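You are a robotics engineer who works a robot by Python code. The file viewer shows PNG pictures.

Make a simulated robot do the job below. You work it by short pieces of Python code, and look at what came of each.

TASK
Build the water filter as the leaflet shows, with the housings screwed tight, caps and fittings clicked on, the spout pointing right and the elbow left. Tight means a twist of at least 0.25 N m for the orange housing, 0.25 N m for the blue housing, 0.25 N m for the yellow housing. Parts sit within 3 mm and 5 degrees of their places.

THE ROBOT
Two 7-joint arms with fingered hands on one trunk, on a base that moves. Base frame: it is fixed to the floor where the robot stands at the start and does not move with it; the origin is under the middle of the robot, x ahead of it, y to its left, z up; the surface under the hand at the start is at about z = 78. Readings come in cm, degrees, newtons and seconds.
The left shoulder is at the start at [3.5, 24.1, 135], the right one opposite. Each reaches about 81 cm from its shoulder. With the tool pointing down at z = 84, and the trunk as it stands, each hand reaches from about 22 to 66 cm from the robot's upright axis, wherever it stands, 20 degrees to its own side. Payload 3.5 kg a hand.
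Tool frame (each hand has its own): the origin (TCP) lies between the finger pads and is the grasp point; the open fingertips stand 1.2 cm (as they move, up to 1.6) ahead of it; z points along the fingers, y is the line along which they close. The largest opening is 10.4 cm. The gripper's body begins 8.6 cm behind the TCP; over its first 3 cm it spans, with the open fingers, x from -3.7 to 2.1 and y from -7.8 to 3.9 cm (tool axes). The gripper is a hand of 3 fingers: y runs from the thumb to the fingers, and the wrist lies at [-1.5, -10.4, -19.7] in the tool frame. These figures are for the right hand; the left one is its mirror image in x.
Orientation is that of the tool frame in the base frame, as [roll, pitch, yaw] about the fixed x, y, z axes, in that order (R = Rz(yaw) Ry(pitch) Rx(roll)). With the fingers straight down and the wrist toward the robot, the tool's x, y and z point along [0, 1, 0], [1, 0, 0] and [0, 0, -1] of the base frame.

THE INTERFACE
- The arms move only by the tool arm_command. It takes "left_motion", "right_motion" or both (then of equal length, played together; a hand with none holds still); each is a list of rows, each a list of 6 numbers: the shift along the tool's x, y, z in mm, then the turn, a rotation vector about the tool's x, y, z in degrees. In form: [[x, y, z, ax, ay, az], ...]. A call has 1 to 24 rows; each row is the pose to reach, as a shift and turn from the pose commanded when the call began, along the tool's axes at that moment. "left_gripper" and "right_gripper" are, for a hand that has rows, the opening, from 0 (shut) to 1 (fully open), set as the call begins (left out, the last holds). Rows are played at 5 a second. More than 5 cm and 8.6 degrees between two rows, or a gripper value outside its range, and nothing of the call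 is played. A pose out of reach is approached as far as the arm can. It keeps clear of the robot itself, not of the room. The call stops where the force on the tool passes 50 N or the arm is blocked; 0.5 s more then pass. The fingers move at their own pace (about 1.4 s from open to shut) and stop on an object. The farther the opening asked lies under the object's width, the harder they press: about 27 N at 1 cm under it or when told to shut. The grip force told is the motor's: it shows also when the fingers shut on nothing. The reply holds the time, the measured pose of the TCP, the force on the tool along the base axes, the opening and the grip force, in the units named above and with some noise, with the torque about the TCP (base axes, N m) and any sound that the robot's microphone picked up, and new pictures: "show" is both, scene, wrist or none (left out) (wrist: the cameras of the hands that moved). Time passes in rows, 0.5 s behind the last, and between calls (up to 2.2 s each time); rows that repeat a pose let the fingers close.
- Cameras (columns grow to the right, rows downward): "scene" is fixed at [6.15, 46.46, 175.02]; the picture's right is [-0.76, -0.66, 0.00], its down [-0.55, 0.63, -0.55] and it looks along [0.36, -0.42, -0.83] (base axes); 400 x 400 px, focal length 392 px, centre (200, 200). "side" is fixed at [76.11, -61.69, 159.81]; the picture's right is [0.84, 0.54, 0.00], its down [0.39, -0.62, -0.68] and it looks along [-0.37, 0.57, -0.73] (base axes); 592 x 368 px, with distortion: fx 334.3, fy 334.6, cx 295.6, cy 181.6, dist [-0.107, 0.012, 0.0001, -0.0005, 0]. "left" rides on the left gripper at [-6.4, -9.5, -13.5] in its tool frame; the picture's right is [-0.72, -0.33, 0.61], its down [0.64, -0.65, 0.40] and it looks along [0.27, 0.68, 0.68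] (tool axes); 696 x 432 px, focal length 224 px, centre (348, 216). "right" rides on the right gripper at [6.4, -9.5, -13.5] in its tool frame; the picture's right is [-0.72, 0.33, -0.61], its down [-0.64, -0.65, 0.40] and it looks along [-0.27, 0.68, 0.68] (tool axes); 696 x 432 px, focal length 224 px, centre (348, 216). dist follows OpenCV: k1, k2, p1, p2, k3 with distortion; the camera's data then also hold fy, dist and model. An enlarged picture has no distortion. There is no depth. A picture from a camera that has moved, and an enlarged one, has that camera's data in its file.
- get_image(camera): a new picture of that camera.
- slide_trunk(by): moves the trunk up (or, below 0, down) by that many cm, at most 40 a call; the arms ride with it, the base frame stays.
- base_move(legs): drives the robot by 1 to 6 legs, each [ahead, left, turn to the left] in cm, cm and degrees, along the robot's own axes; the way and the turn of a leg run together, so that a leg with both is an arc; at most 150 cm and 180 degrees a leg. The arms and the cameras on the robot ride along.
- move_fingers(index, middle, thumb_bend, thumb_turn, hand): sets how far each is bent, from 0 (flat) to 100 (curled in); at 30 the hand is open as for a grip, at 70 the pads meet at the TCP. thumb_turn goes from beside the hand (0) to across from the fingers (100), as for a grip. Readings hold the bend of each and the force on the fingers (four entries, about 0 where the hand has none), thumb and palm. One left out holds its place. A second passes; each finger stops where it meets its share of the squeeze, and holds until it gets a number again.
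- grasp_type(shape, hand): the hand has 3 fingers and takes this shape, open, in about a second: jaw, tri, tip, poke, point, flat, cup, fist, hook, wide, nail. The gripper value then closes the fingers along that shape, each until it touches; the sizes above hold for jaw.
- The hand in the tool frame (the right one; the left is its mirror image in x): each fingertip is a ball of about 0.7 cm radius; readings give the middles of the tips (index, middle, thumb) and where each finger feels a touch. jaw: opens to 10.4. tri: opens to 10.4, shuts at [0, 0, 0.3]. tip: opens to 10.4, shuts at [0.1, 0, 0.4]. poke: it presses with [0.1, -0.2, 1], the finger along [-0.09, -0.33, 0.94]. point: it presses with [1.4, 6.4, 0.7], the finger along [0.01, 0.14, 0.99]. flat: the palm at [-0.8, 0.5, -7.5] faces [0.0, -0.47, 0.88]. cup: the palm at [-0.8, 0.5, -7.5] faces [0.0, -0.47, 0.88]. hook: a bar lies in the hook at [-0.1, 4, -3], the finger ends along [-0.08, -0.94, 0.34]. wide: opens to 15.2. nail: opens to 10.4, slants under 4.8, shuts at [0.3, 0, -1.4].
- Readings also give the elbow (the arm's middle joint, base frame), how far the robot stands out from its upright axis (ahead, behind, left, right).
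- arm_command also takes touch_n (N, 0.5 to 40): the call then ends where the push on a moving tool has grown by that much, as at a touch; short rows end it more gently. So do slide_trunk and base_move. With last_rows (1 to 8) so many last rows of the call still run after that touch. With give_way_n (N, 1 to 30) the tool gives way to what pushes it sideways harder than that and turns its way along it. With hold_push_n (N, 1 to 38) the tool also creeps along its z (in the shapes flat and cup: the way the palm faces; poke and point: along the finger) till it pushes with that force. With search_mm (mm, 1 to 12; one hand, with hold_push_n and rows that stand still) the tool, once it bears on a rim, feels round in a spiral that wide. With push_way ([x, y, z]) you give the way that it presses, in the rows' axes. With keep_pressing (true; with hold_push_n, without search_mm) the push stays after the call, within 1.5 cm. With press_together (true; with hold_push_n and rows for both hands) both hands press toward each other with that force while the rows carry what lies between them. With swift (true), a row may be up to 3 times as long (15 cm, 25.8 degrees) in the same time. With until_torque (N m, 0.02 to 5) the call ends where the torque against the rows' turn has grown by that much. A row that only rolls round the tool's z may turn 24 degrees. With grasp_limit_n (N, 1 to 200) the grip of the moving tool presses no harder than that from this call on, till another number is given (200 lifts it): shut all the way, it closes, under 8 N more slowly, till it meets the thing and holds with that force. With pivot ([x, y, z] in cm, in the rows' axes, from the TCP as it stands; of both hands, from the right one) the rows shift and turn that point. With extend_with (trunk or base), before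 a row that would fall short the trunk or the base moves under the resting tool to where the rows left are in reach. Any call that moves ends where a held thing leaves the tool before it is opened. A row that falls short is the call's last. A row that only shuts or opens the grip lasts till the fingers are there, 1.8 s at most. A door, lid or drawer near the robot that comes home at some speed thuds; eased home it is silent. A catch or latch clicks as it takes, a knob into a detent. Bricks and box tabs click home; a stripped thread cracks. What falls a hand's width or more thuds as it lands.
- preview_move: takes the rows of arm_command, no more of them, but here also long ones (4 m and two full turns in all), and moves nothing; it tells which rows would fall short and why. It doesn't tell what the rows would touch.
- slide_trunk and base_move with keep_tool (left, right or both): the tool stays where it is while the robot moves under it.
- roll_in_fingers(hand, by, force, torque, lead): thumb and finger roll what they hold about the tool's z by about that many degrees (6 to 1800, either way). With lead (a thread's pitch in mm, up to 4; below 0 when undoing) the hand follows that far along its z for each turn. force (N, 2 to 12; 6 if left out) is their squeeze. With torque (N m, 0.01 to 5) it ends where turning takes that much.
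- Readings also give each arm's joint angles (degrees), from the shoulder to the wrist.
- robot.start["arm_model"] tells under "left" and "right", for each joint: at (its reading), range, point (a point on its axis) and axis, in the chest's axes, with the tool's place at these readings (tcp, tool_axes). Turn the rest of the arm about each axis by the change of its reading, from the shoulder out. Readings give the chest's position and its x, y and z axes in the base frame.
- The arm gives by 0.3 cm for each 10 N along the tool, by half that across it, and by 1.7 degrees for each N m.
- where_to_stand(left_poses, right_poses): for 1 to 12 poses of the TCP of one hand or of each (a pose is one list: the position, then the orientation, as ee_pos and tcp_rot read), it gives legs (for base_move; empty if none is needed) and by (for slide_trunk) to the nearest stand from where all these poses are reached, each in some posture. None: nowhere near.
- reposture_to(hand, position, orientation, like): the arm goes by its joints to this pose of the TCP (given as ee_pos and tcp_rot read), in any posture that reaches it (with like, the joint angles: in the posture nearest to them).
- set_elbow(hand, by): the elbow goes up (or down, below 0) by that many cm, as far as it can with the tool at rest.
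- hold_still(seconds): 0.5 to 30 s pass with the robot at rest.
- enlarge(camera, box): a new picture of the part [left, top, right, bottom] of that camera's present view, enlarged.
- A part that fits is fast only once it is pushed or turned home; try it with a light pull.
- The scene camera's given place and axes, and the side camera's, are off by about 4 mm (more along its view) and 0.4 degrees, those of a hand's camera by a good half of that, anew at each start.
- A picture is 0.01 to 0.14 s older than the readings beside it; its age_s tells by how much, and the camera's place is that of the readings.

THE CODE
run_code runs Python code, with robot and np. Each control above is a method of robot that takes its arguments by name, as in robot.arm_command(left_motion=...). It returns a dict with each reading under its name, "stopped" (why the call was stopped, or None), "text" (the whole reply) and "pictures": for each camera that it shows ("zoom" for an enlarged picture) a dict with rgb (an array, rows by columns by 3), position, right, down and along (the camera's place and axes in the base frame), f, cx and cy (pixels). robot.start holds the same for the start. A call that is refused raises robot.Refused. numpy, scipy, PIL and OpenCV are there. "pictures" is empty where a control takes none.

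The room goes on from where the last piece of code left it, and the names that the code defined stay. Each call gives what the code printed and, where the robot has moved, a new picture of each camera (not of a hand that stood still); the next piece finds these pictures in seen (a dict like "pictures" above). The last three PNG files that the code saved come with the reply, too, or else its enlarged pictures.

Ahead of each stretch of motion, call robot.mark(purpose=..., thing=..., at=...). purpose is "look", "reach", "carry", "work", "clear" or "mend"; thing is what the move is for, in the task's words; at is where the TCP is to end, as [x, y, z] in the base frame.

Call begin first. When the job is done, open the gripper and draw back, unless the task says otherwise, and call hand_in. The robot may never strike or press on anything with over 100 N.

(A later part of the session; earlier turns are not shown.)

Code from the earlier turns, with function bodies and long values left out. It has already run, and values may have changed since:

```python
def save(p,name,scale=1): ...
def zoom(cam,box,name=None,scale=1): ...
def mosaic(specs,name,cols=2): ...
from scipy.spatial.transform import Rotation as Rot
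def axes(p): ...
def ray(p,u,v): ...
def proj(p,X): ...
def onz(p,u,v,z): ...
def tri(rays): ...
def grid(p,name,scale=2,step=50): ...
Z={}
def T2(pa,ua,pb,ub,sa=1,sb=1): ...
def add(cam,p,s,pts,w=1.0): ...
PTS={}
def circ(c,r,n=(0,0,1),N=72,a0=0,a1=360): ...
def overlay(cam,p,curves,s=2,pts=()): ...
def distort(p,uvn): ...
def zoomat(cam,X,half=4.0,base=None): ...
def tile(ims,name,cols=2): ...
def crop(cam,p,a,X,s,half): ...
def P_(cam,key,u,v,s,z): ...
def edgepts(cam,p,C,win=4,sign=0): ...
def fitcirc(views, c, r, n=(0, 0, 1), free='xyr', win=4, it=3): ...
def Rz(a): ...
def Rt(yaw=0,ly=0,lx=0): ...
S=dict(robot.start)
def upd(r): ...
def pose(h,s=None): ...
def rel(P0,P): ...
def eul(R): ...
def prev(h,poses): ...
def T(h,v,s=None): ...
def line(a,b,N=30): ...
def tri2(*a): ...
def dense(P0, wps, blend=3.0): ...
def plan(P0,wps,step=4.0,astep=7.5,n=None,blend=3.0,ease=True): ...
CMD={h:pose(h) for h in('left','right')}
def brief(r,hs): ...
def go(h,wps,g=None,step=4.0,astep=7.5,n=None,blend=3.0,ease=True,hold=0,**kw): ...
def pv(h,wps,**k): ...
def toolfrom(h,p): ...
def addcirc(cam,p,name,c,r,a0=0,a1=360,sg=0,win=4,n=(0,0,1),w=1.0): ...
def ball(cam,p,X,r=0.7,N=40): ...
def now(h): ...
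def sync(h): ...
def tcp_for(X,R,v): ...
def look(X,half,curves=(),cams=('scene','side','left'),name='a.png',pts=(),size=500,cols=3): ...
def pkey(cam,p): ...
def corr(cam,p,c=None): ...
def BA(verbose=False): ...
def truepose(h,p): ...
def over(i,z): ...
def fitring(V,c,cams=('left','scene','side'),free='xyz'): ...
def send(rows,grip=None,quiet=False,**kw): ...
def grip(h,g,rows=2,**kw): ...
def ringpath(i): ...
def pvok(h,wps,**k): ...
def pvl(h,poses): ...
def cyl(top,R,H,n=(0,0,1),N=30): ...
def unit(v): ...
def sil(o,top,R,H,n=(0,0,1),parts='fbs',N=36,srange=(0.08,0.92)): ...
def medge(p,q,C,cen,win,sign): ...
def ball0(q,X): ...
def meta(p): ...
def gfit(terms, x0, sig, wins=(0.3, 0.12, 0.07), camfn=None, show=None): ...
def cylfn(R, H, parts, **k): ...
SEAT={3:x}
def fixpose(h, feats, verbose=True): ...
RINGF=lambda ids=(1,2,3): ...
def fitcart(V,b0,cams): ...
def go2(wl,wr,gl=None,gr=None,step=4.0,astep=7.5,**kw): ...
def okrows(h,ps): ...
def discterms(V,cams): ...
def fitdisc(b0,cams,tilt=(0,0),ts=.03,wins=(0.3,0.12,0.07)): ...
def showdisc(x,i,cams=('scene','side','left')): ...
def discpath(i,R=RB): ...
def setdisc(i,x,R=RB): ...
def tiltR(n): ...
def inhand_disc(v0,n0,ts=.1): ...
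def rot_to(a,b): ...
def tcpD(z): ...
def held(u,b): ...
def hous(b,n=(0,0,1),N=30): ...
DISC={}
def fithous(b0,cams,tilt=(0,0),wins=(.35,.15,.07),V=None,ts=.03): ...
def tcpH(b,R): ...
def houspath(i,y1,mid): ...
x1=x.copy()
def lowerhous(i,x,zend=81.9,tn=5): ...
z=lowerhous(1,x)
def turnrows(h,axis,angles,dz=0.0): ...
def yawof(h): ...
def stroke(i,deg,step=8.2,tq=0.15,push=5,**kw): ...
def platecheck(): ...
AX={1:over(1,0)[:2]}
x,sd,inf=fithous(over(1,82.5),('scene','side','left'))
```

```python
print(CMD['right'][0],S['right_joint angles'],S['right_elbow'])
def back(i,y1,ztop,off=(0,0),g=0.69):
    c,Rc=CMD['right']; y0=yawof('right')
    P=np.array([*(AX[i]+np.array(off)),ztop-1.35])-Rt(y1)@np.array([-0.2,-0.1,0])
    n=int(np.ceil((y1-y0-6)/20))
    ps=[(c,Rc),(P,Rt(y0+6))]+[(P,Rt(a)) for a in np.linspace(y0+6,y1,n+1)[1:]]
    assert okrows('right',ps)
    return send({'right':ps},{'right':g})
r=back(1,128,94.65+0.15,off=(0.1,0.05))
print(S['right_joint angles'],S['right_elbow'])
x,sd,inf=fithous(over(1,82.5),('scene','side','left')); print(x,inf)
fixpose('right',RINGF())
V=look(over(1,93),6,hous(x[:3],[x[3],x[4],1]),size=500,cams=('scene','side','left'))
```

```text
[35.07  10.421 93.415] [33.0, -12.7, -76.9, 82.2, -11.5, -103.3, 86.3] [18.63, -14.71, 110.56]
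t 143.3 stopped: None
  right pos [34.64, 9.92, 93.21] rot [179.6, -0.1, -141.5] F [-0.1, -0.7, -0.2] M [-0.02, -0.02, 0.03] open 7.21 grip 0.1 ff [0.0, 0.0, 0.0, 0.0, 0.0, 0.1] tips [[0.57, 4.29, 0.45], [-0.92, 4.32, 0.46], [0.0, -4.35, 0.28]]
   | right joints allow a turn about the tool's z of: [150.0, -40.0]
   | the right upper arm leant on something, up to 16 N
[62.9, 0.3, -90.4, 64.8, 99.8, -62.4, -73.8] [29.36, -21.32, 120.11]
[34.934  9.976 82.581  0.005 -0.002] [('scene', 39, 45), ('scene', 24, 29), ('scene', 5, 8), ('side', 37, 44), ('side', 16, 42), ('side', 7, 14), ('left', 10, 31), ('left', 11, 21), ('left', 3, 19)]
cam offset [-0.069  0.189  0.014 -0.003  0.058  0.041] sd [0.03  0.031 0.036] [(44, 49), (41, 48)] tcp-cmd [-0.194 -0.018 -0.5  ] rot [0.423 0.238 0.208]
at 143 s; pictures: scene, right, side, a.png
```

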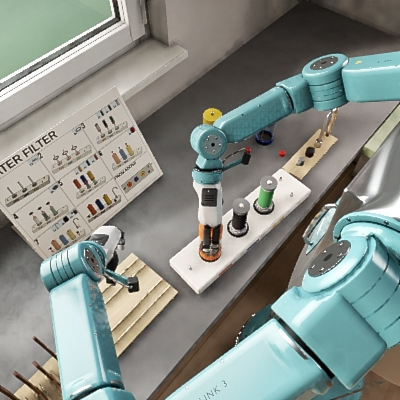

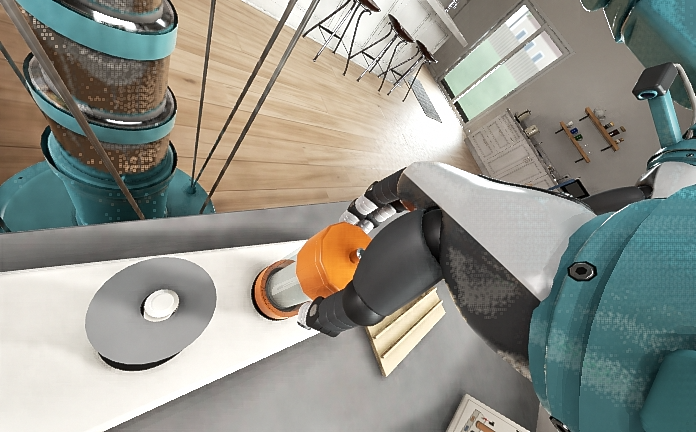

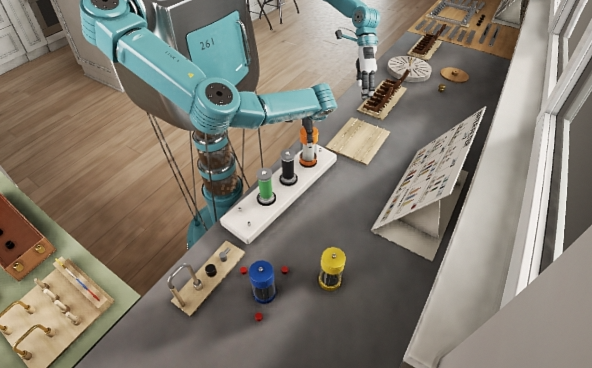

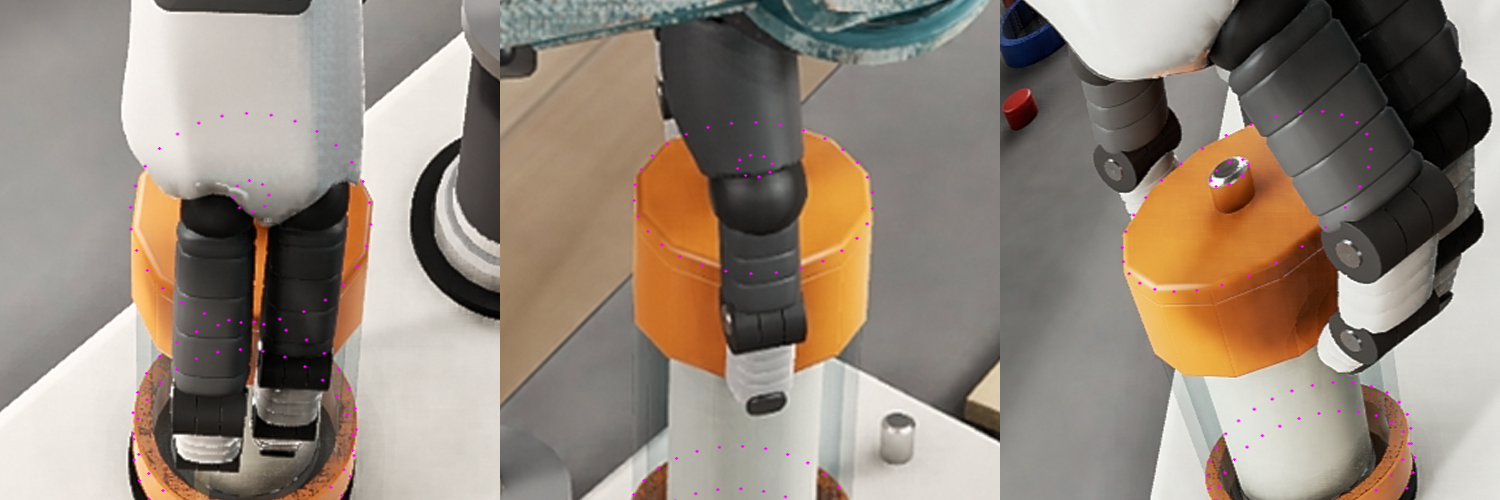

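```python
E={1:{128:np.array([-0.19,-0.02]),25:np.array([0.02,-0.08])}}
def eof(i,y):
    ks=sorted(E[i]); return np.array([np.interp(y,ks,[E[i][k][j] for k in ks]) for j in(0,1)]+[0])
def turnto(i,yaws):
    c,Rc=CMD['right']; y0=yawof('right'); a3=np.array([*AX[i],0.]); t0=c+eof(i,y0)
    return [(a3+Rz(y-y0)@(t0-a3)-eof(i,y),Rz(y-y0)@Rc) for y in yaws]
def stroke(i,y1,step=8.2,tq=0.15,push=3,**kw):
    y0=yawof('right'); n=int(np.ceil((y0-y1)/step))
    ps=turnto(i,np.linspace(y0,y1,n+1)[1:])
    assert okrows('right',ps)
    r=send({'right':ps},hold_push_n=push,push_way=[float(v) for v in CMD['right'][1].T@np.array([0,0,-1.])],until_torque=tq,**kw)
    print('turned',round(y0-yawof('right'),1),'z',CMD['right'][0][2],'elbow',S['right_elbow'],S['right_joint angles']); return r
r=grip('right',0.0,1,grasp_limit_n=22)
r=stroke(1,30)
x,sd,inf=fithous(over(1,82.5),('scene','side','left')); print(x,inf)
fixpose('right',RINGF())
V=look(over(1,88),9,hous(x[:3],[x[3],x[4],1]),size=500,cams=('scene','side','left'))
```

```text
t 144.9 stopped: None
  right pos [34.58, 9.91, 93.0] rot [179.8, -0.1, -141.7] F [0.1, -0.3, -0.7] M [-0.02, -0.01, 0.04] open 4.74 grip 22.7 ff [12.4, 7.6, 0.1, 0.1, 20.0, 0.0] tips [[0.6, 3.04, 0.36], [-1.13, 3.15, 0.38], [-0.04, -3.45, 0.28]]
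   | left_mean force: [0.09, 0.02, 0.18]
   | right_mean force: [-0.06, 0.02, 0.34]
   | right_touch: [[0.36, 2.61, 0.37], [-1.07, 2.56, 0.43], [-0.08, -2.94, 0.26]]
   | right joints allow a turn about the tool's z of: [150.0, -40.0]
t 147.7 stopped: None
  right pos [34.72, 10.48, 92.91] rot [179.8, -0.2, 120.5] F [1.4, 1.8, 2.1] M [0.04, 0.01, 0.05] open 4.5 grip 22.0 ff [15.1, 8.9, 0.1, 0.0, 21.5, 0.1] tips [[0.6, 3.04, 0.36], [-1.13, 3.15, 0.38], [0.18, -3.37, 0.38]]
   | right_touch: [[0.44, 2.59, 0.43], [-1.16, 2.6, 0.4], [0.0, -2.94, 0.27]]
   | right joints allow a turn about the tool's z of: [40.0, -130.0]
turned 98.0 z 92.92777868679642 elbow [22.81, -24.3, 111.68] [41.6, 5.4, -83.0, 98.1, 8.7, -75.6, 58.0]
[34.93   9.978 82.522  0.003 -0.003] [('scene', 41, 46), ('scene', 7, 23), ('scene', 10, 25), ('side', 36, 42), ('side', 34, 51), ('side', 3, 15), ('left', 7, 18), ('left', 28, 45), ('left', 16, 18)]
cam offset [ 0.136  0.01  -0.065  0.026  0.017 -0.003] sd [0.029 0.03  0.024] [(44, 51), (54, 54)] tcp-cmd [-0.073 -0.071 -0.042] rot [ 0.157 -0.272  0.58 ]
at 148 s; pictures: scene, right, side, a.png
```

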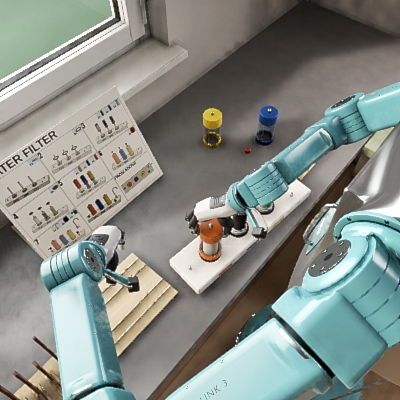

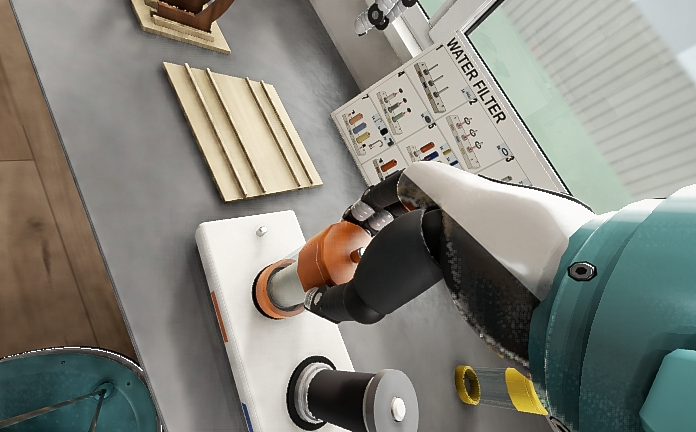

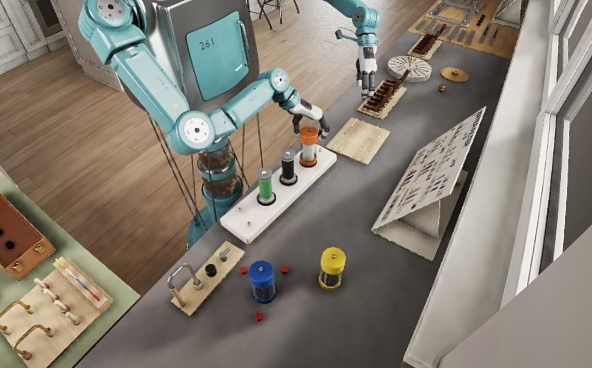

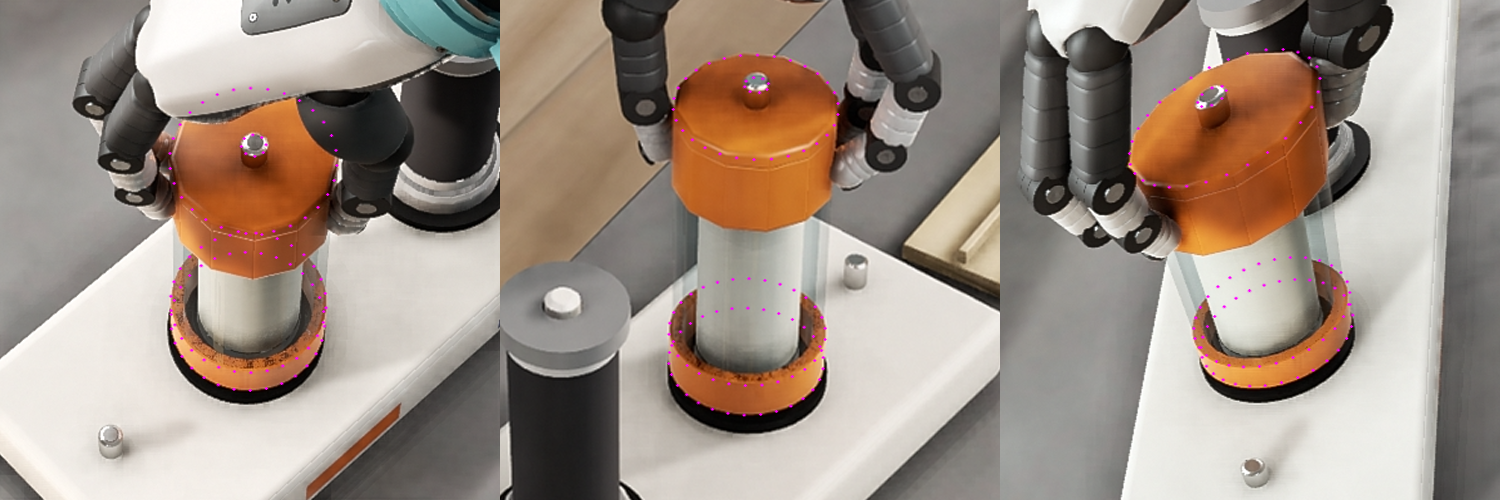

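```python
E[1][25]=np.array([-0.04,-0.1])
TOT={1:233.0}
def cycle(i,yhi,ylo,zb,off,gN=14,tq=0.13):
    c,Rc=CMD['right']; y0=yawof('right')
    P=np.array([*(AX[i]+np.array(off)),zb+12.08-1.1])-Rt(yhi)@np.array([-0.2,-0.1,0])
    n=int(np.ceil((yhi-y0-6)/20))
    ps=[(c,Rc),(c+(P-c)*.999,Rt(y0+6))]+[(P,Rt(a)) for a in np.linspace(y0+6,yhi,n+1)[1:]]
    assert okrows('right',ps)
    r1=send({'right':ps},{'right':0.69},quiet=True)
    r2=grip('right',0.0,1,grasp_limit_n=gN,quiet=True)
    r3=stroke(i,ylo,tq=tq,quiet=True)
    TOT[i]+=yhi-yawof('right')
    xx,sd,inf=fithous(over(i,zb-.06),('scene','side'),ts=.002)
    warn=[l for r in(r1,r2,r3) for l in r['text'].split('\n') if 'leant' in l or 'sound' in l or 'heard' in l]
    print('total',round(TOT[i]),'bottom',np.round(xx[:3],2),'F',r3['right_contact_force'],'M',r3['right_wrist_torque'],'open',r3['right_opening'],warn)
    return r3,xx,warn
zb=82.52
for k in range(2):
    r,xx,warn=cycle(1,128,24,zb,(0.15,0.03)); zb=xx[2]
    if r['stopped'] or warn: break
V=look(over(1,84),5,hous(xx[:3]),size=500,cams=('scene','side','left'))
```

```text
turned 104.0 z 93.38862168296737 elbow [22.47, -22.91, 111.66] [40.9, 3.7, -82.8, 97.9, 5.9, -80.1, 63.7]
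total 337 bottom [34.93  9.97 82.46] F [1.6, 1.7, 2.7] M [-0.03, 0.02, 0.07] open 4.81 []
turned 104.0 z 93.11812341821874 elbow [22.92, -23.36, 111.62] [41.4, 3.9, -83.3, 97.6, 6.7, -79.7, 63.8]
total 441 bottom [34.94  9.97 82.4 ] F [2.1, -0.6, 2.5] M [0.0, -0.03, 0.04] open 4.93 []
at 163 s; pictures: scene, right, side, a.png
```

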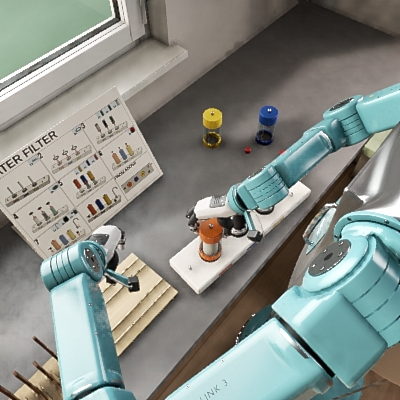

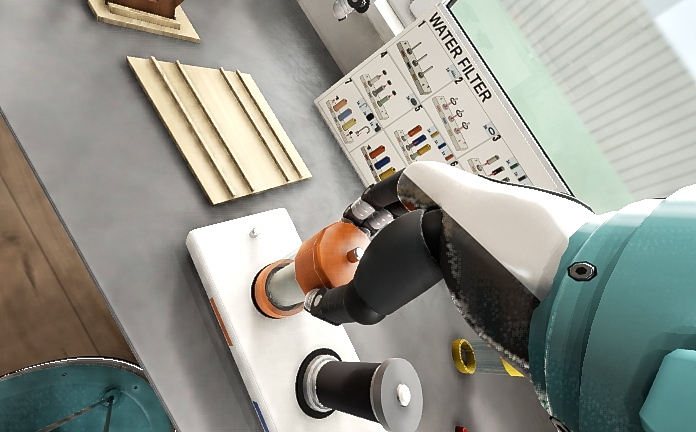

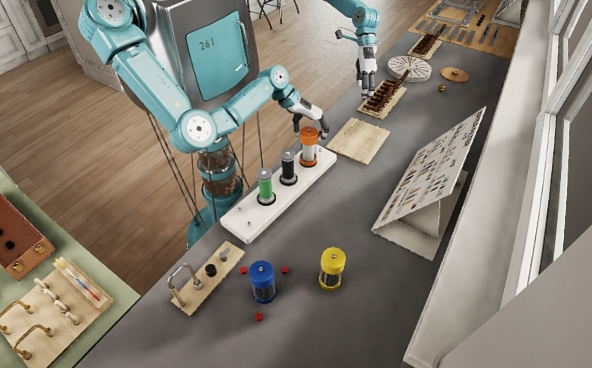

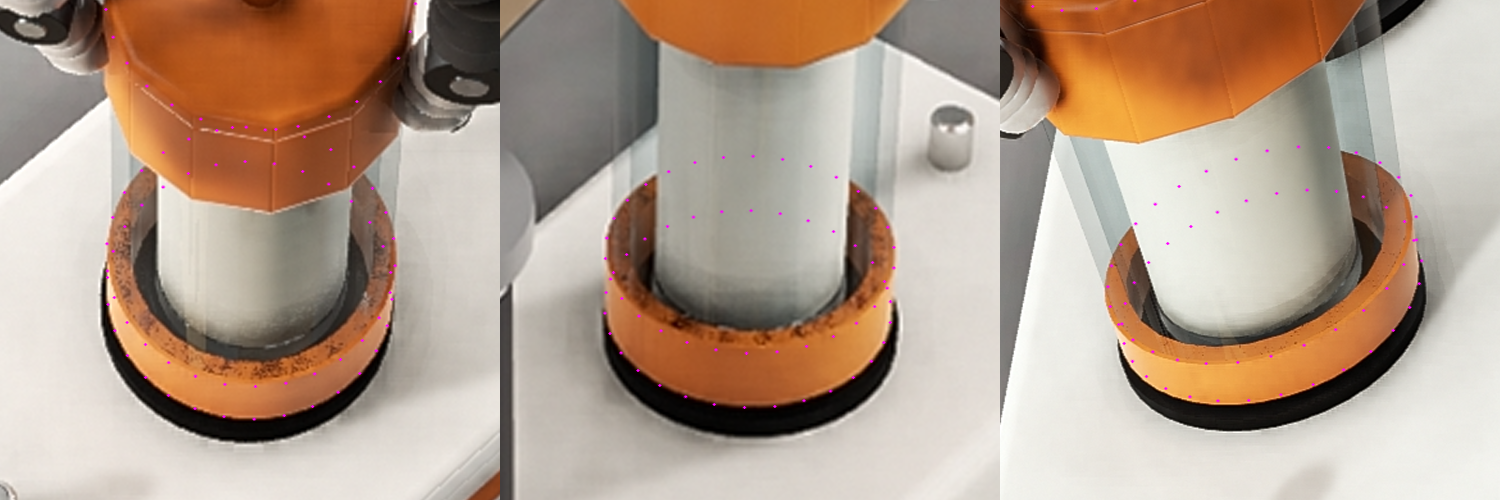

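```python
for k in range(4):
    r,xx,warn=cycle(1,128,22,zb,(0.17,0.03)); zb=xx[2]
    if r['stopped'] or warn: break
V=look(over(1,84),5,hous(xx[:3]),size=500,cams=('scene','side','left'))
```

```text
turned 106.0 z 93.08740450132072 elbow [22.58, -22.89, 111.43] [40.8, 3.2, -83.3, 97.4, 5.0, -81.2, 66.0]
total 547 bottom [34.94  9.97 82.35] F [2.9, 2.9, 3.2] M [-0.02, 0.01, 0.05] open 4.81 []
turned 106.0 z 93.11830188994102 elbow [22.81, -22.86, 111.29] [40.8, 3.4, -83.2, 97.5, 5.3, -80.9, 65.7]
total 653 bottom [34.94  9.97 82.29] F [4.0, 0.9, 2.3] M [-0.04, 0.06, 0.03] open 4.91 []
turned 106.0 z 92.92331191885498 elbow [22.41, -22.78, 111.34] [40.9, 3.2, -83.6, 97.1, 5.0, -80.9, 66.0]
total 759 bottom [34.94  9.97 82.24] F [2.9, 2.3, 2.5] M [0.03, -0.05, 0.07] open 4.75 []
turned 106.0 z 92.87336533829307 elbow [22.77, -23.12, 111.37] [40.9, 3.4, -83.6, 97.1, 5.3, -80.6, 66.0]
total 865 bottom [34.94  9.97 82.17] F [3.9, 1.8, 1.7] M [0.02, -0.05, 0.07] open 4.89 []
at 194 s; pictures: scene, side, a.png
```

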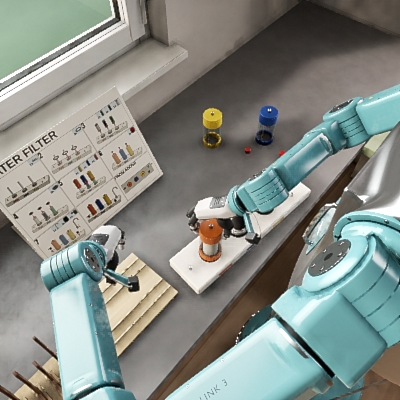

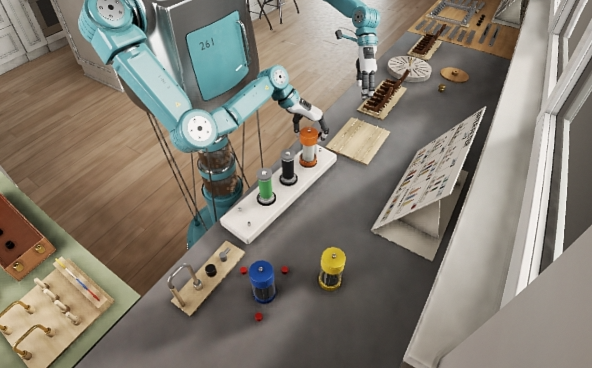

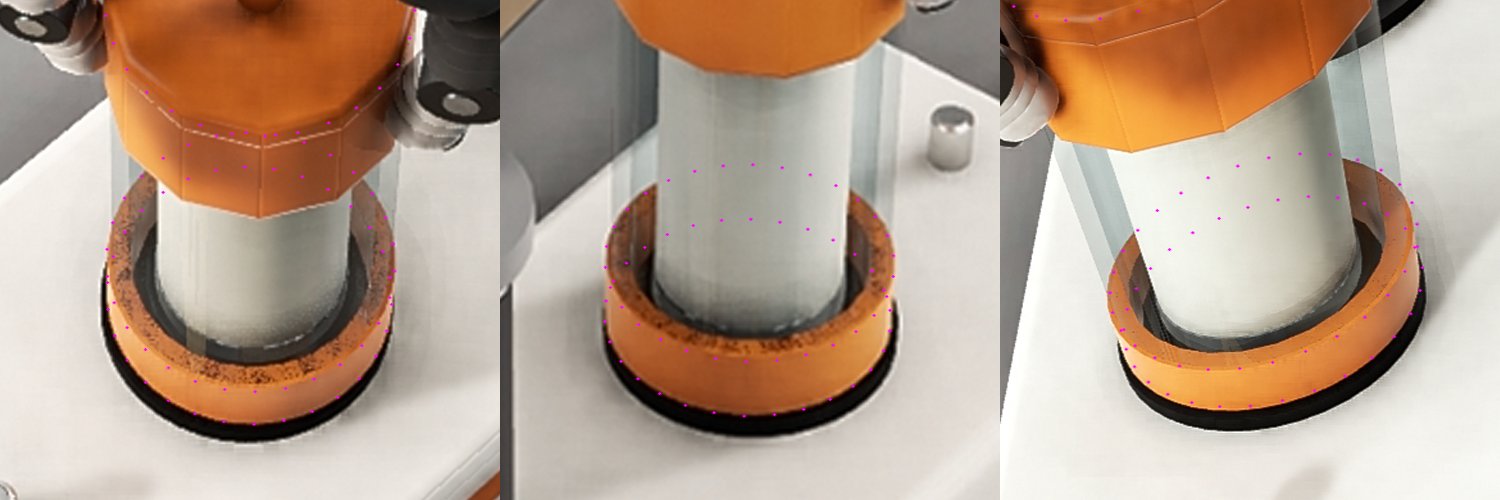

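```python
for k in range(3):
    r,xx,warn=cycle(1,128,22,zb,(0.2,0.05)); zb=xx[2]
    if r['stopped'] or warn: break
V=look(over(1,84),5,hous(xx[:3]),size=500,cams=('scene','side','left'))
```

```text
turned 106.0 z 92.85270198767651 elbow [22.12, -23.04, 111.26] [40.7, 3.3, -83.3, 96.8, 5.3, -80.3, 65.6]
total 971 bottom [34.93  9.97 82.11] F [3.0, 2.8, 2.1] M [-0.01, 0.03, 0.02] open 4.7 []
turned 106.0 z 92.77292037318006 elbow [22.26, -23.08, 111.31] [40.5, 3.5, -83.3, 96.9, 5.0, -79.8, 65.7]
total 1077 bottom [34.93  9.97 82.05] F [3.1, 3.7, 2.4] M [-0.03, 0.06, 0.03] open 4.85 []
t 216.1 stopped: stopped in row 5 (right hand): the torque grew by the amount asked; the commanded pose is now the measured one
  right pos [34.38, 10.14, 92.67] rot [-180.0, -0.1, -169.2] F [-0.4, 1.7, 0.1] M [0.01, 0.0, 0.06] open 4.81 grip 13.7 ff [8.7, 6.3, 0.1, 0.1, 12.2, 0.0] tips [[0.61, 2.85, 0.35], [-1.09, 2.99, 0.45], [-0.04, -3.48, 0.28]]
   | right_touch: [[0.51, 2.39, 0.37], [-0.97, 2.62, 0.4], [-0.21, -3.02, 0.26]]
   | right joints allow a turn about the tool's z of: [120.0, -60.0]
   | stopped in row 5 (right hand): the torque grew by the amount asked; the commanded pose is now the measured one
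turned 27.2 z 92.68086146027898 elbow [30.03, -25.43, 120.35] [64.0, 8.1, -96.7, 81.5, 82.9, -43.2, -32.9]
total 1104 bottom [34.82 10.19 81.8 ] F [-0.4, 1.7, 0.1] M [0.01, 0.0, 0.06] open 4.81 []
at 216 s; pictures: scene, right, side, a.png
```

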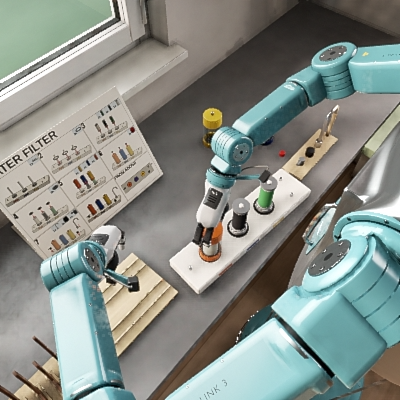

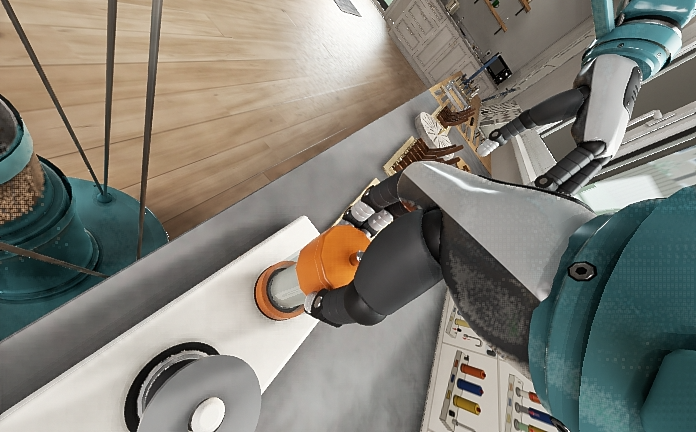

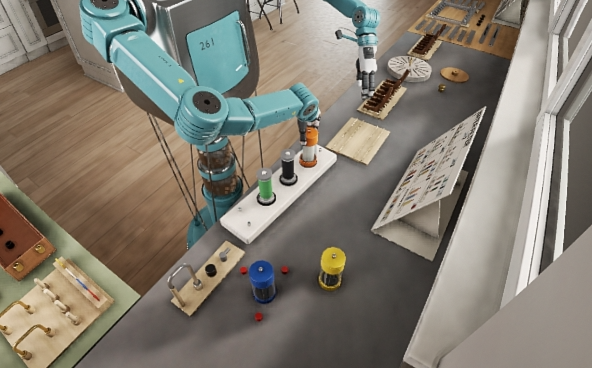

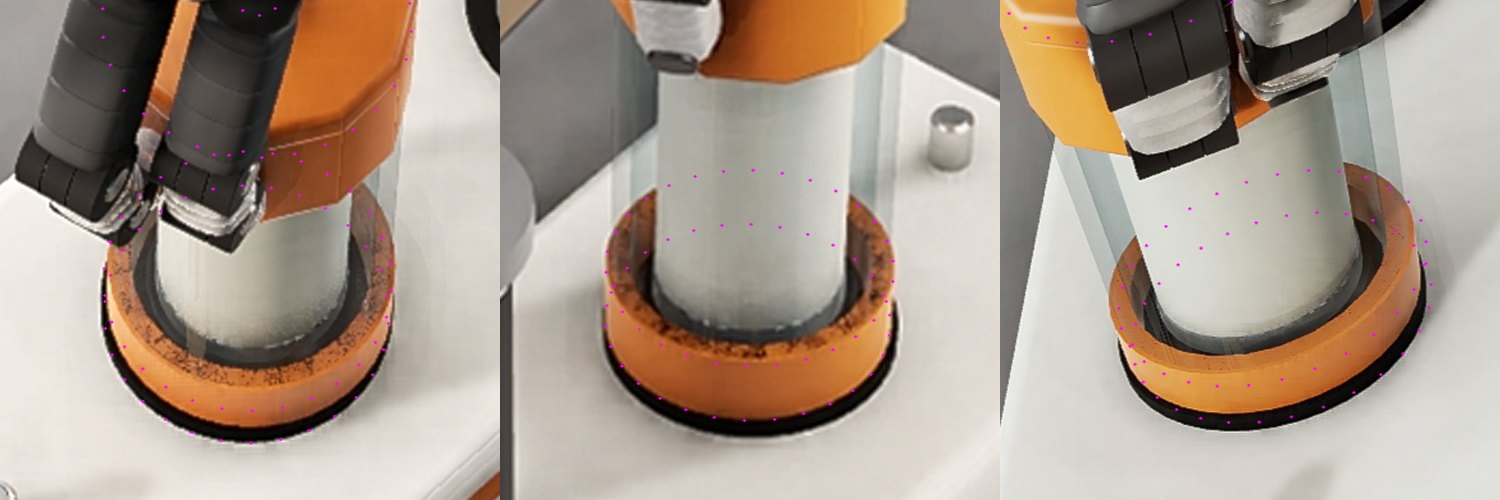

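```python
def tighten(i,deg,step=1.5,tq=0.4,gN=22):
    y0=yawof('right'); n=int(np.ceil(deg/step)); c,Rc=CMD['right']
    a3=np.array([*AX[i],0.]); t0=c+eof(i,y0)*0
    ps=[(a3+Rz(-a)@(t0-a3),Rz(-a)@Rc) for a in np.linspace(0,deg,n+1)[1:]]
    r=send({'right':ps},until_torque=tq,grasp_limit_n=gN)
    print('turned',round(y0-yawof('right'),1),'measured yaw',r['right_tcp_rot'][2]-90); return r
r=tighten(1,9)
platecheck()
```

```text
t 218.5 stopped: None
  right pos [34.42, 10.12, 92.77] rot [179.8, -0.2, -177.7] F [-1.7, 1.6, -0.1] M [-0.04, 0.05, 0.44] open 4.53 grip 22.4 ff [13.7, 8.2, 0.1, 0.0, 17.9, 0.0] tips [[0.72, 2.82, 0.44], [-1.09, 2.99, 0.45], [-0.19, -3.53, 0.19]]
   | right_touch: [[0.47, 2.38, 0.42], [-1.06, 2.55, 0.41], [-0.31, -2.99, 0.33]]
   | right joints allow a turn about the tool's z of: [110.0, -70.0]
turned 9.0 measured yaw -267.7
ring shifts [(array([-0.02, -0.01]), [36, 32]), (array([ 0.  , -0.01]), [34, 35])]
at 218 s; pictures: scene, right, side, 976_zoom.png, 978_zoom.png, 980_zoom.png
```

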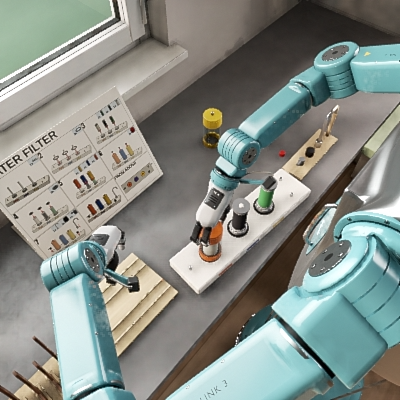

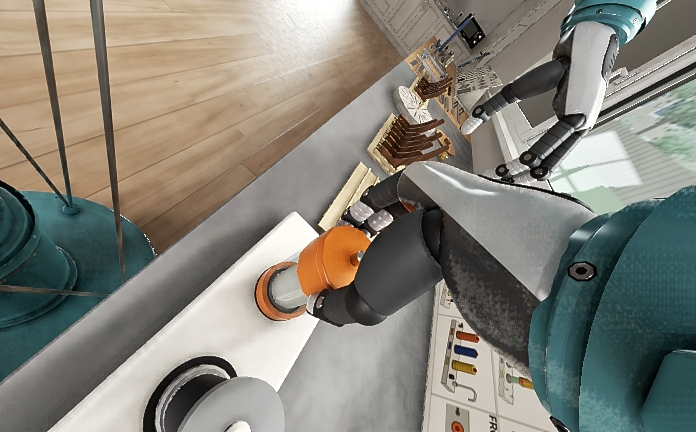

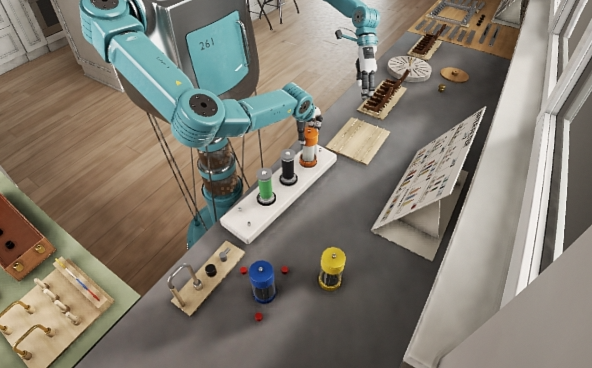

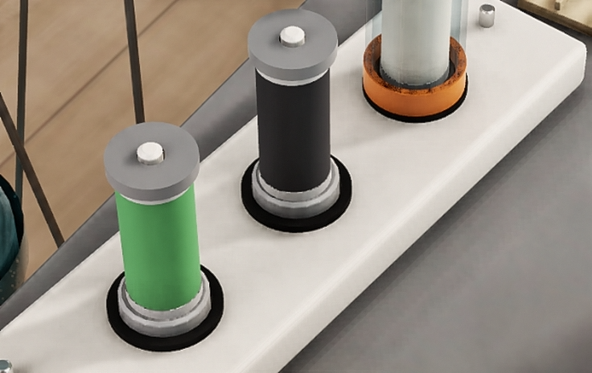

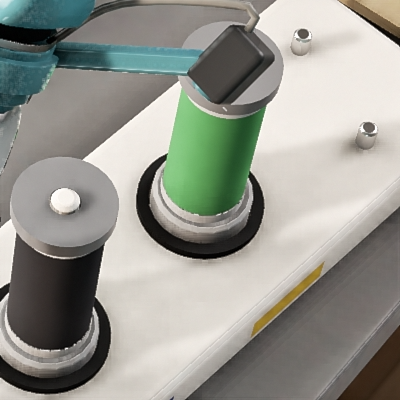

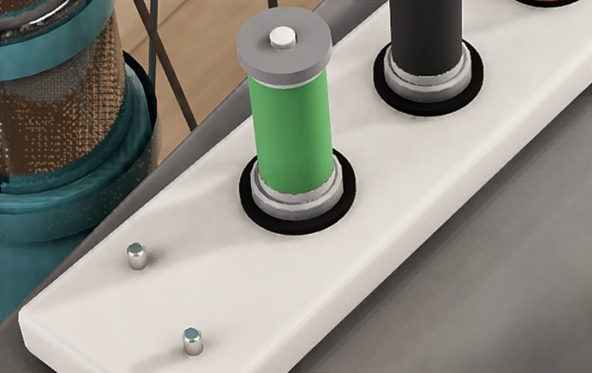

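```python
def polyang(cam,p,s,uvs,c):
    a=[np.degrees(np.arctan2(*(onz(corr(cam,p),u/s,v/s,90.1)-c)[[1,0]])) for u,v in uvs]
    return (np.degrees(np.angle(np.mean(np.exp(1j*np.radians(a)*12))))/12)%30, np.round(np.array(a)%30,1)
print(polyang('side',Z['sd_fit'],2,[(1076,180),(1131,197),(1163,232),(1047,376),(993,360),(960,321),(953,271),(975,220),(1020,187)],PTS['blu']))
print(polyang('side',Z['sd_parts'],2,[(975,177),(1008,184),(1031,207),(1042,239),(908,234),(917,203),(941,183)],PTS['yel']))
vb=polyang('side',Z['sd_fit'],2,[(1076,180),(1131,197),(1163,232),(953,271),(975,220),(1020,187)],PTS['blu'])[0]
yb=(vb+15)%30
if yb<20: yb+=30
print('yaw',yb); RBl=Rt(yb)
robot.mark(purpose='clear',thing='orange housing',at=list(map(float,CMD['right'][0])))
grip('right',0.70,1,quiet=True)
c,Rc=CMD['right']
G=tcp_for(PTS['blu']+[0,0,-2.5],RBl,[-0.03,-0.15,0.35])+[0.03,0,0]; print(G)
robot.mark(purpose='reach',thing='blue housing',at=list(map(float,G)))
w=[(c+[0,0,6.5],Rc,2.5),(np.array([44,-16,100.]),Rt((yb+92)/2),6),(G+[0,0,8],RBl,3.5),(G,RBl)]
if pvok('right',w):
    go('right',w)
    Pn,Rn=now('right'); xr,sd,inf=fithous(PTS['blu']-[0,0,13],('right',),ts=.001); print('axis in tool',Rn.T@(xr[:3]+[0,0,10.5]-Pn),inf,sd)
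    V=look(PTS['blu']-[0,0,3],7,hous(PTS['blu']-[0,0,13]),size=500,cams=('scene','side','right'),pts=list(CMD['right'][0]+np.array(S['right_fingertips'])@RBl.T))
```

```text
(np.float64(29.03333337698587), array([28.9, 26.1, 28.3, 29.2, 29.1, 30. ,  0.6, 29.4, 29.6]))
(np.float64(29.896605534158933), array([28.5, 28.9, 29.5, 27. ,  3.7,  1.4,  0.6]))
yaw 43.83255598800192
[ 49.356 -34.62   88.931]
t 223.7 stopped: None
  right pos [48.56, -34.71, 88.96] rot [180.0, 0.0, 133.8] F [-0.3, -0.3, 0.5] M [0.01, 0.02, 0.03] open 7.34 grip 0.0 ff [0.1, 0.0, 0.1, 0.0, 0.0, 0.0] tips [[0.61, 4.39, 0.46], [-1.09, 4.43, 0.4], [0.01, -4.48, 0.32]]
   | right joints allow a turn about the tool's z of: [0.0, -50.0]
axis in tool [-0.437  0.467  0.38 ] [('right', 43, 46), ('right', 16, 22), ('right', 16, 21)] [0.011 0.006 0.025 0.001 0.001]
at 224 s; pictures: scene, right, side, a.png
```

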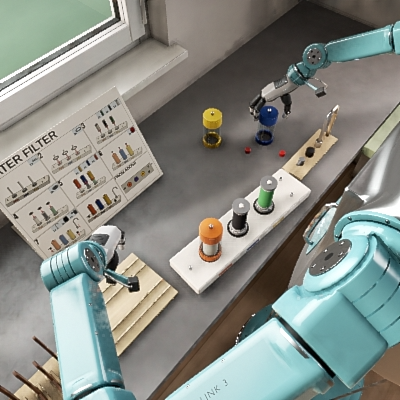

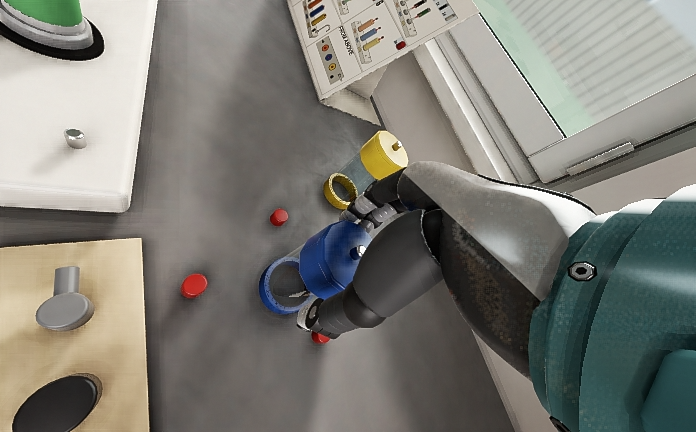

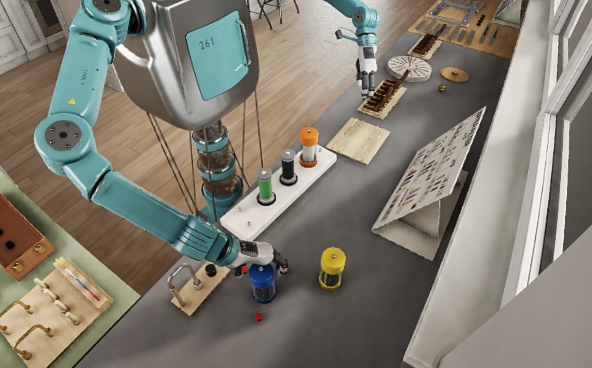

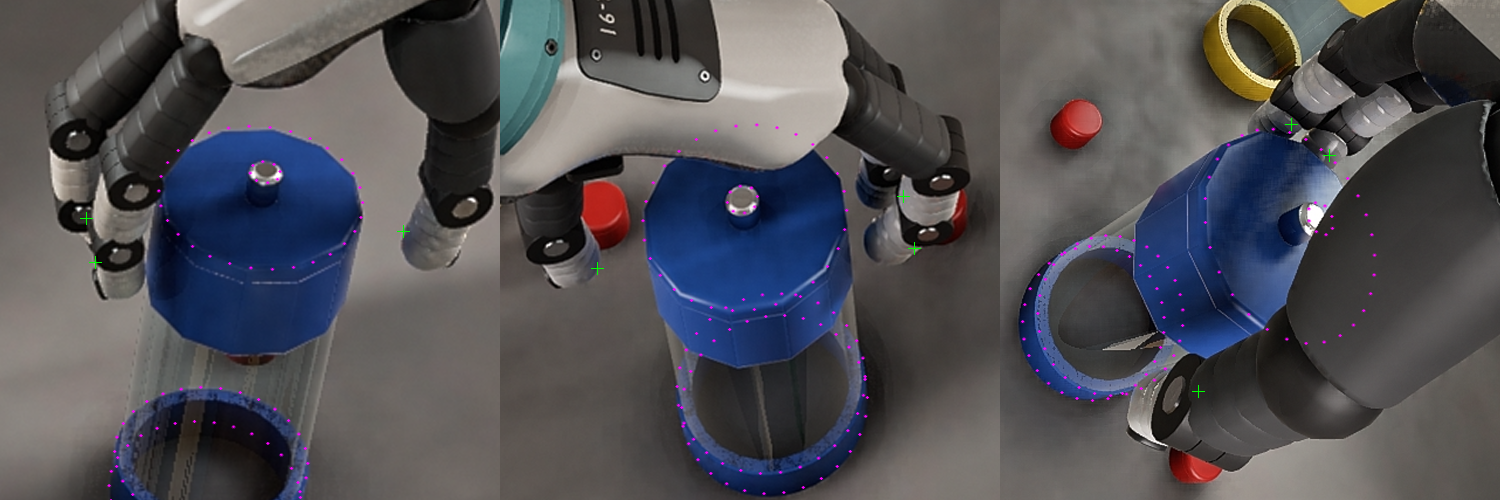

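```python
def resync(h,k=1.0):
    m=(pose(h)[0]+now(h)[0])/2; d=m-CMD[h][0]; CMD[h]=(CMD[h][0]+k*d,CMD[h][1]); return d
print(resync('right'))
v=Rn.T@(xr[:3]+[0,0,10.5]-Pn)
P1=CMD['right'][0]+RBl@np.array([v[0]+0.03,v[1]+0.15,0])
send({'right':[(P1,RBl)]},quiet=True)
r=grip('right',0.0,1,grasp_limit_n=13)
def inhand_h(b0,tilt=(0,0)):
    Pn,Rn=now('right'); xr,sd,inf=fithous(b0,('right',),tilt=tilt,ts=.02); n=unit([xr[3],xr[4],1])
    print('head in tool',Rn.T@(xr[:3]+10.5*n-Pn),'foot',Rn.T@(xr[:3]-Pn),inf); return Rn.T@(xr[:3]-Pn)
inhand_h(PTS['blu']-[0,0,13])
x,sd,inf=fithous(PTS['blu']-[0,0,13],('scene','side'),ts=.005); print(x,inf,PTS['blu'])
vH=RBl.T@(np.array([x[0],x[1],78.07])-CMD['right'][0]); print(vH)
for y1 in(150,140,130,120):
    w=houspath(2,y1,[41,-16,96]); ps=plan(CMD['right'],w,astep=8.2); R=Rt(y1)
    t=pvl('right',ps[::2]+[(tcpH(over(2,82.5),R),R)]+[(tcpH(over(2,82.5),Rt(a)),Rt(a)) for a in range(y1-25,-31,-25)]); print(y1,len(ps),t)
```

```text
[-0.793 -0.074 -0.109]
t 225.8 stopped: None
  right pos [49.37, -34.44, 88.87] rot [180.0, 0.0, 133.8] F [0.0, 0.1, -0.6] M [0.0, 0.0, 0.0] open 5.14 grip 13.0 ff [2.3, 1.4, 0.1, 0.0, 3.9, 0.0] tips [[0.59, 3.13, 0.38], [-1.1, 3.11, 0.41], [0.03, -3.59, 0.34]]
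   | left_mean force: [0.1, 0.09, 0.04]
   | right_mean force: [-0.47, 0.04, -0.05]
   | right_touch: [[0.65, 2.58, 0.43], [-0.88, 2.57, 0.34], [0.05, -3.0, 0.27]]
   | right joints allow a turn about the tool's z of: [0.0, -40.0]
head in tool [-0.033 -0.165  0.415] foot [-0.055 -0.234 10.915] [('right', 44, 47), ('right', 16, 20), ('right', 12, 21)]
[ 49.218 -34.8    77.941  -0.      0.002] [('scene', 41, 45), ('scene', 21, 52), ('scene', 1, 27), ('side', 44, 45), ('side', 22, 38), ('side', 1, 9)] [ 49.238 -34.745  91.081]
[-0.123 -0.218 10.752]
150 19 every row is in reach
140 18 every row is in reach
130 16 every row is in reach
120 16 every row is in reach
at 226 s; pictures: scene, right, side, 1008_zoom.png, 1010_zoom.png, 1012_zoom.png
```

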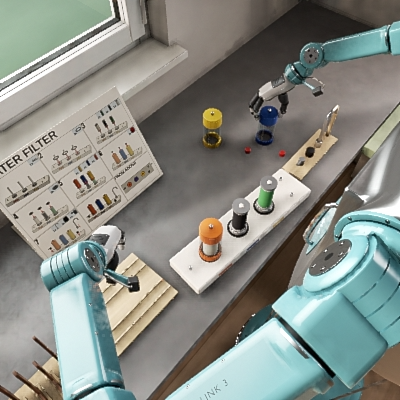

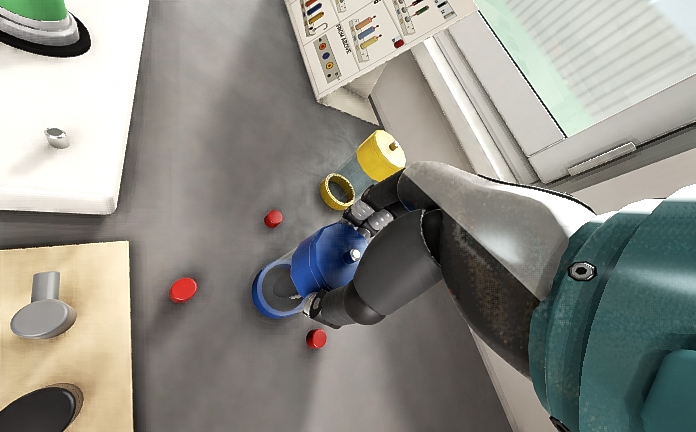

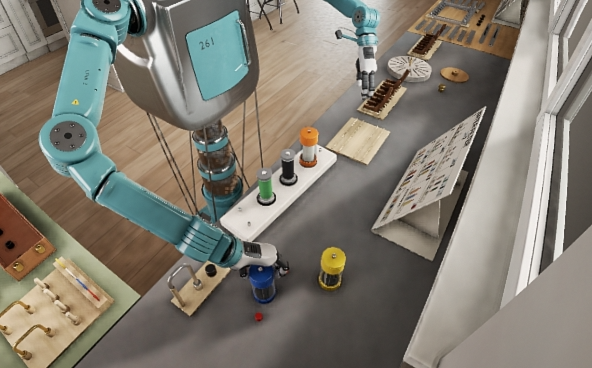

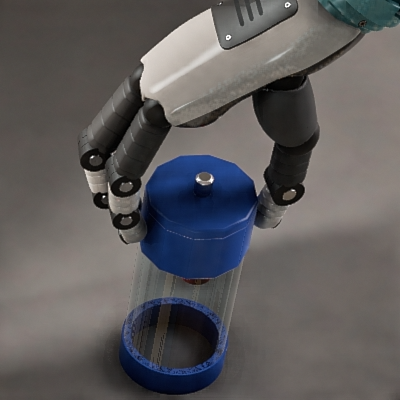

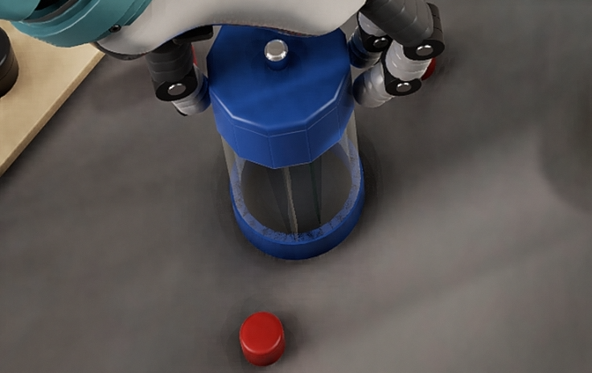

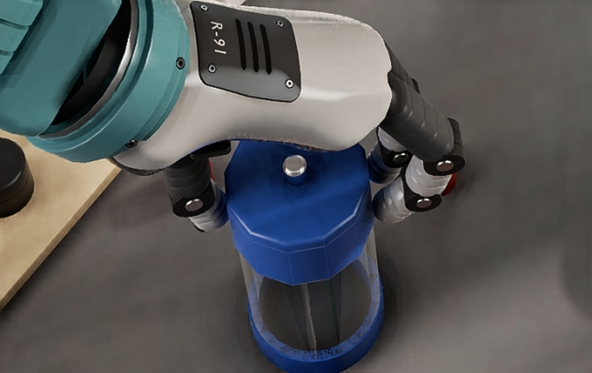

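```python
vH=np.array([-0.08,-0.22,10.8])
w=houspath(2,150,[41,-16,96]); ps=[CMD['right']]+plan(CMD['right'],w,astep=8.2)
assert okrows('right',ps)
robot.mark(purpose='carry',thing='blue housing',at=list(map(float,tcpH(over(2,82.7),Rt(150)))))
send({'right':ps})
def hover_fit(i):
    fixpose('right',RINGF()); fixpose('left',RINGF())
    x,sd,inf=fithous(over(i,93.7),('scene','side','right','left'),wins=(.5,.3,.15,.07)); print(x,sd,inf,over(i,0))
    for cams in(('scene','side'),('side','right'),('scene','right')): print(cams,fithous(x[:3],cams,tilt=x[3:],wins=(.15,.07))[0])
    look(over(i,99),9,hous(x[:3],[x[3],x[4],1])+[circ(DISC[i][:3]+[0,0,.8],2.25,N=24)],size=600,cams=('scene','side','right'))
    return x
x=hover_fit(2); print(S['right_joint angles'],S['right_elbow'])
```

```text
t 230.2 stopped: None
  right pos [34.1, -0.36, 104.56] rot [179.7, 0.0, -120.2] F [-0.5, -0.2, 0.2] M [0.01, 0.0, -0.03] open 4.82 grip 12.8 ff [8.1, 4.3, 0.1, 0.1, 12.9, 0.1] tips [[0.67, 3.01, 0.47], [-1.1, 2.91, 0.4], [0.12, -3.47, 0.31]]
   | right_touch: [[0.62, 2.61, 0.4], [-0.89, 2.58, 0.35], [0.01, -2.96, 0.3]]
   | right joints allow a turn about the tool's z of: [210.0, -110.0]
cam offset [ 0.081  0.044  0.028 -0.013 -0.024 -0.006] sd [0.041 0.038 0.024] [(27, 30), (53, 53), (50, 52)] tcp-cmd [0.422 0.118 0.017] rot [ 0.06   0.331 -0.322]
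cam offset [ 0.031 -0.153 -0.     0.109  0.056  0.135] sd [0.039 0.018 0.053] [(43, 43), (23, 27), (23, 27)] tcp-cmd [ 0.185 -0.236 -0.085] rot [-0.059  0.091  0.266]
[34.087 -0.581 93.693  0.01   0.015] [0.004 0.006 0.005 0.001 0.001] [('scene', 10, 29), ('scene', 14, 23), ('scene', 7, 18), ('side', 16, 42), ('side', 20, 41), ('side', 4, 16), ('right', 40, 48), ('right', 13, 20), ('right', 10, 21), ('left', 46, 48), ('left', 0, 0), ('left', 0, 0)] [33.891 -0.489  0.   ]
('scene', 'side') [34.048 -0.636 93.751  0.019  0.012]
('side', 'right') [34.075 -0.623 93.714  0.007  0.025]
('scene', 'right') [34.094 -0.573 93.723  0.016  0.005]
[76.0, 15.9, -87.5, 86.5, 111.4, -81.1, -83.1] [32.13, -29.8, 126.49]
at 230 s; pictures: scene, right, side, a.png
```

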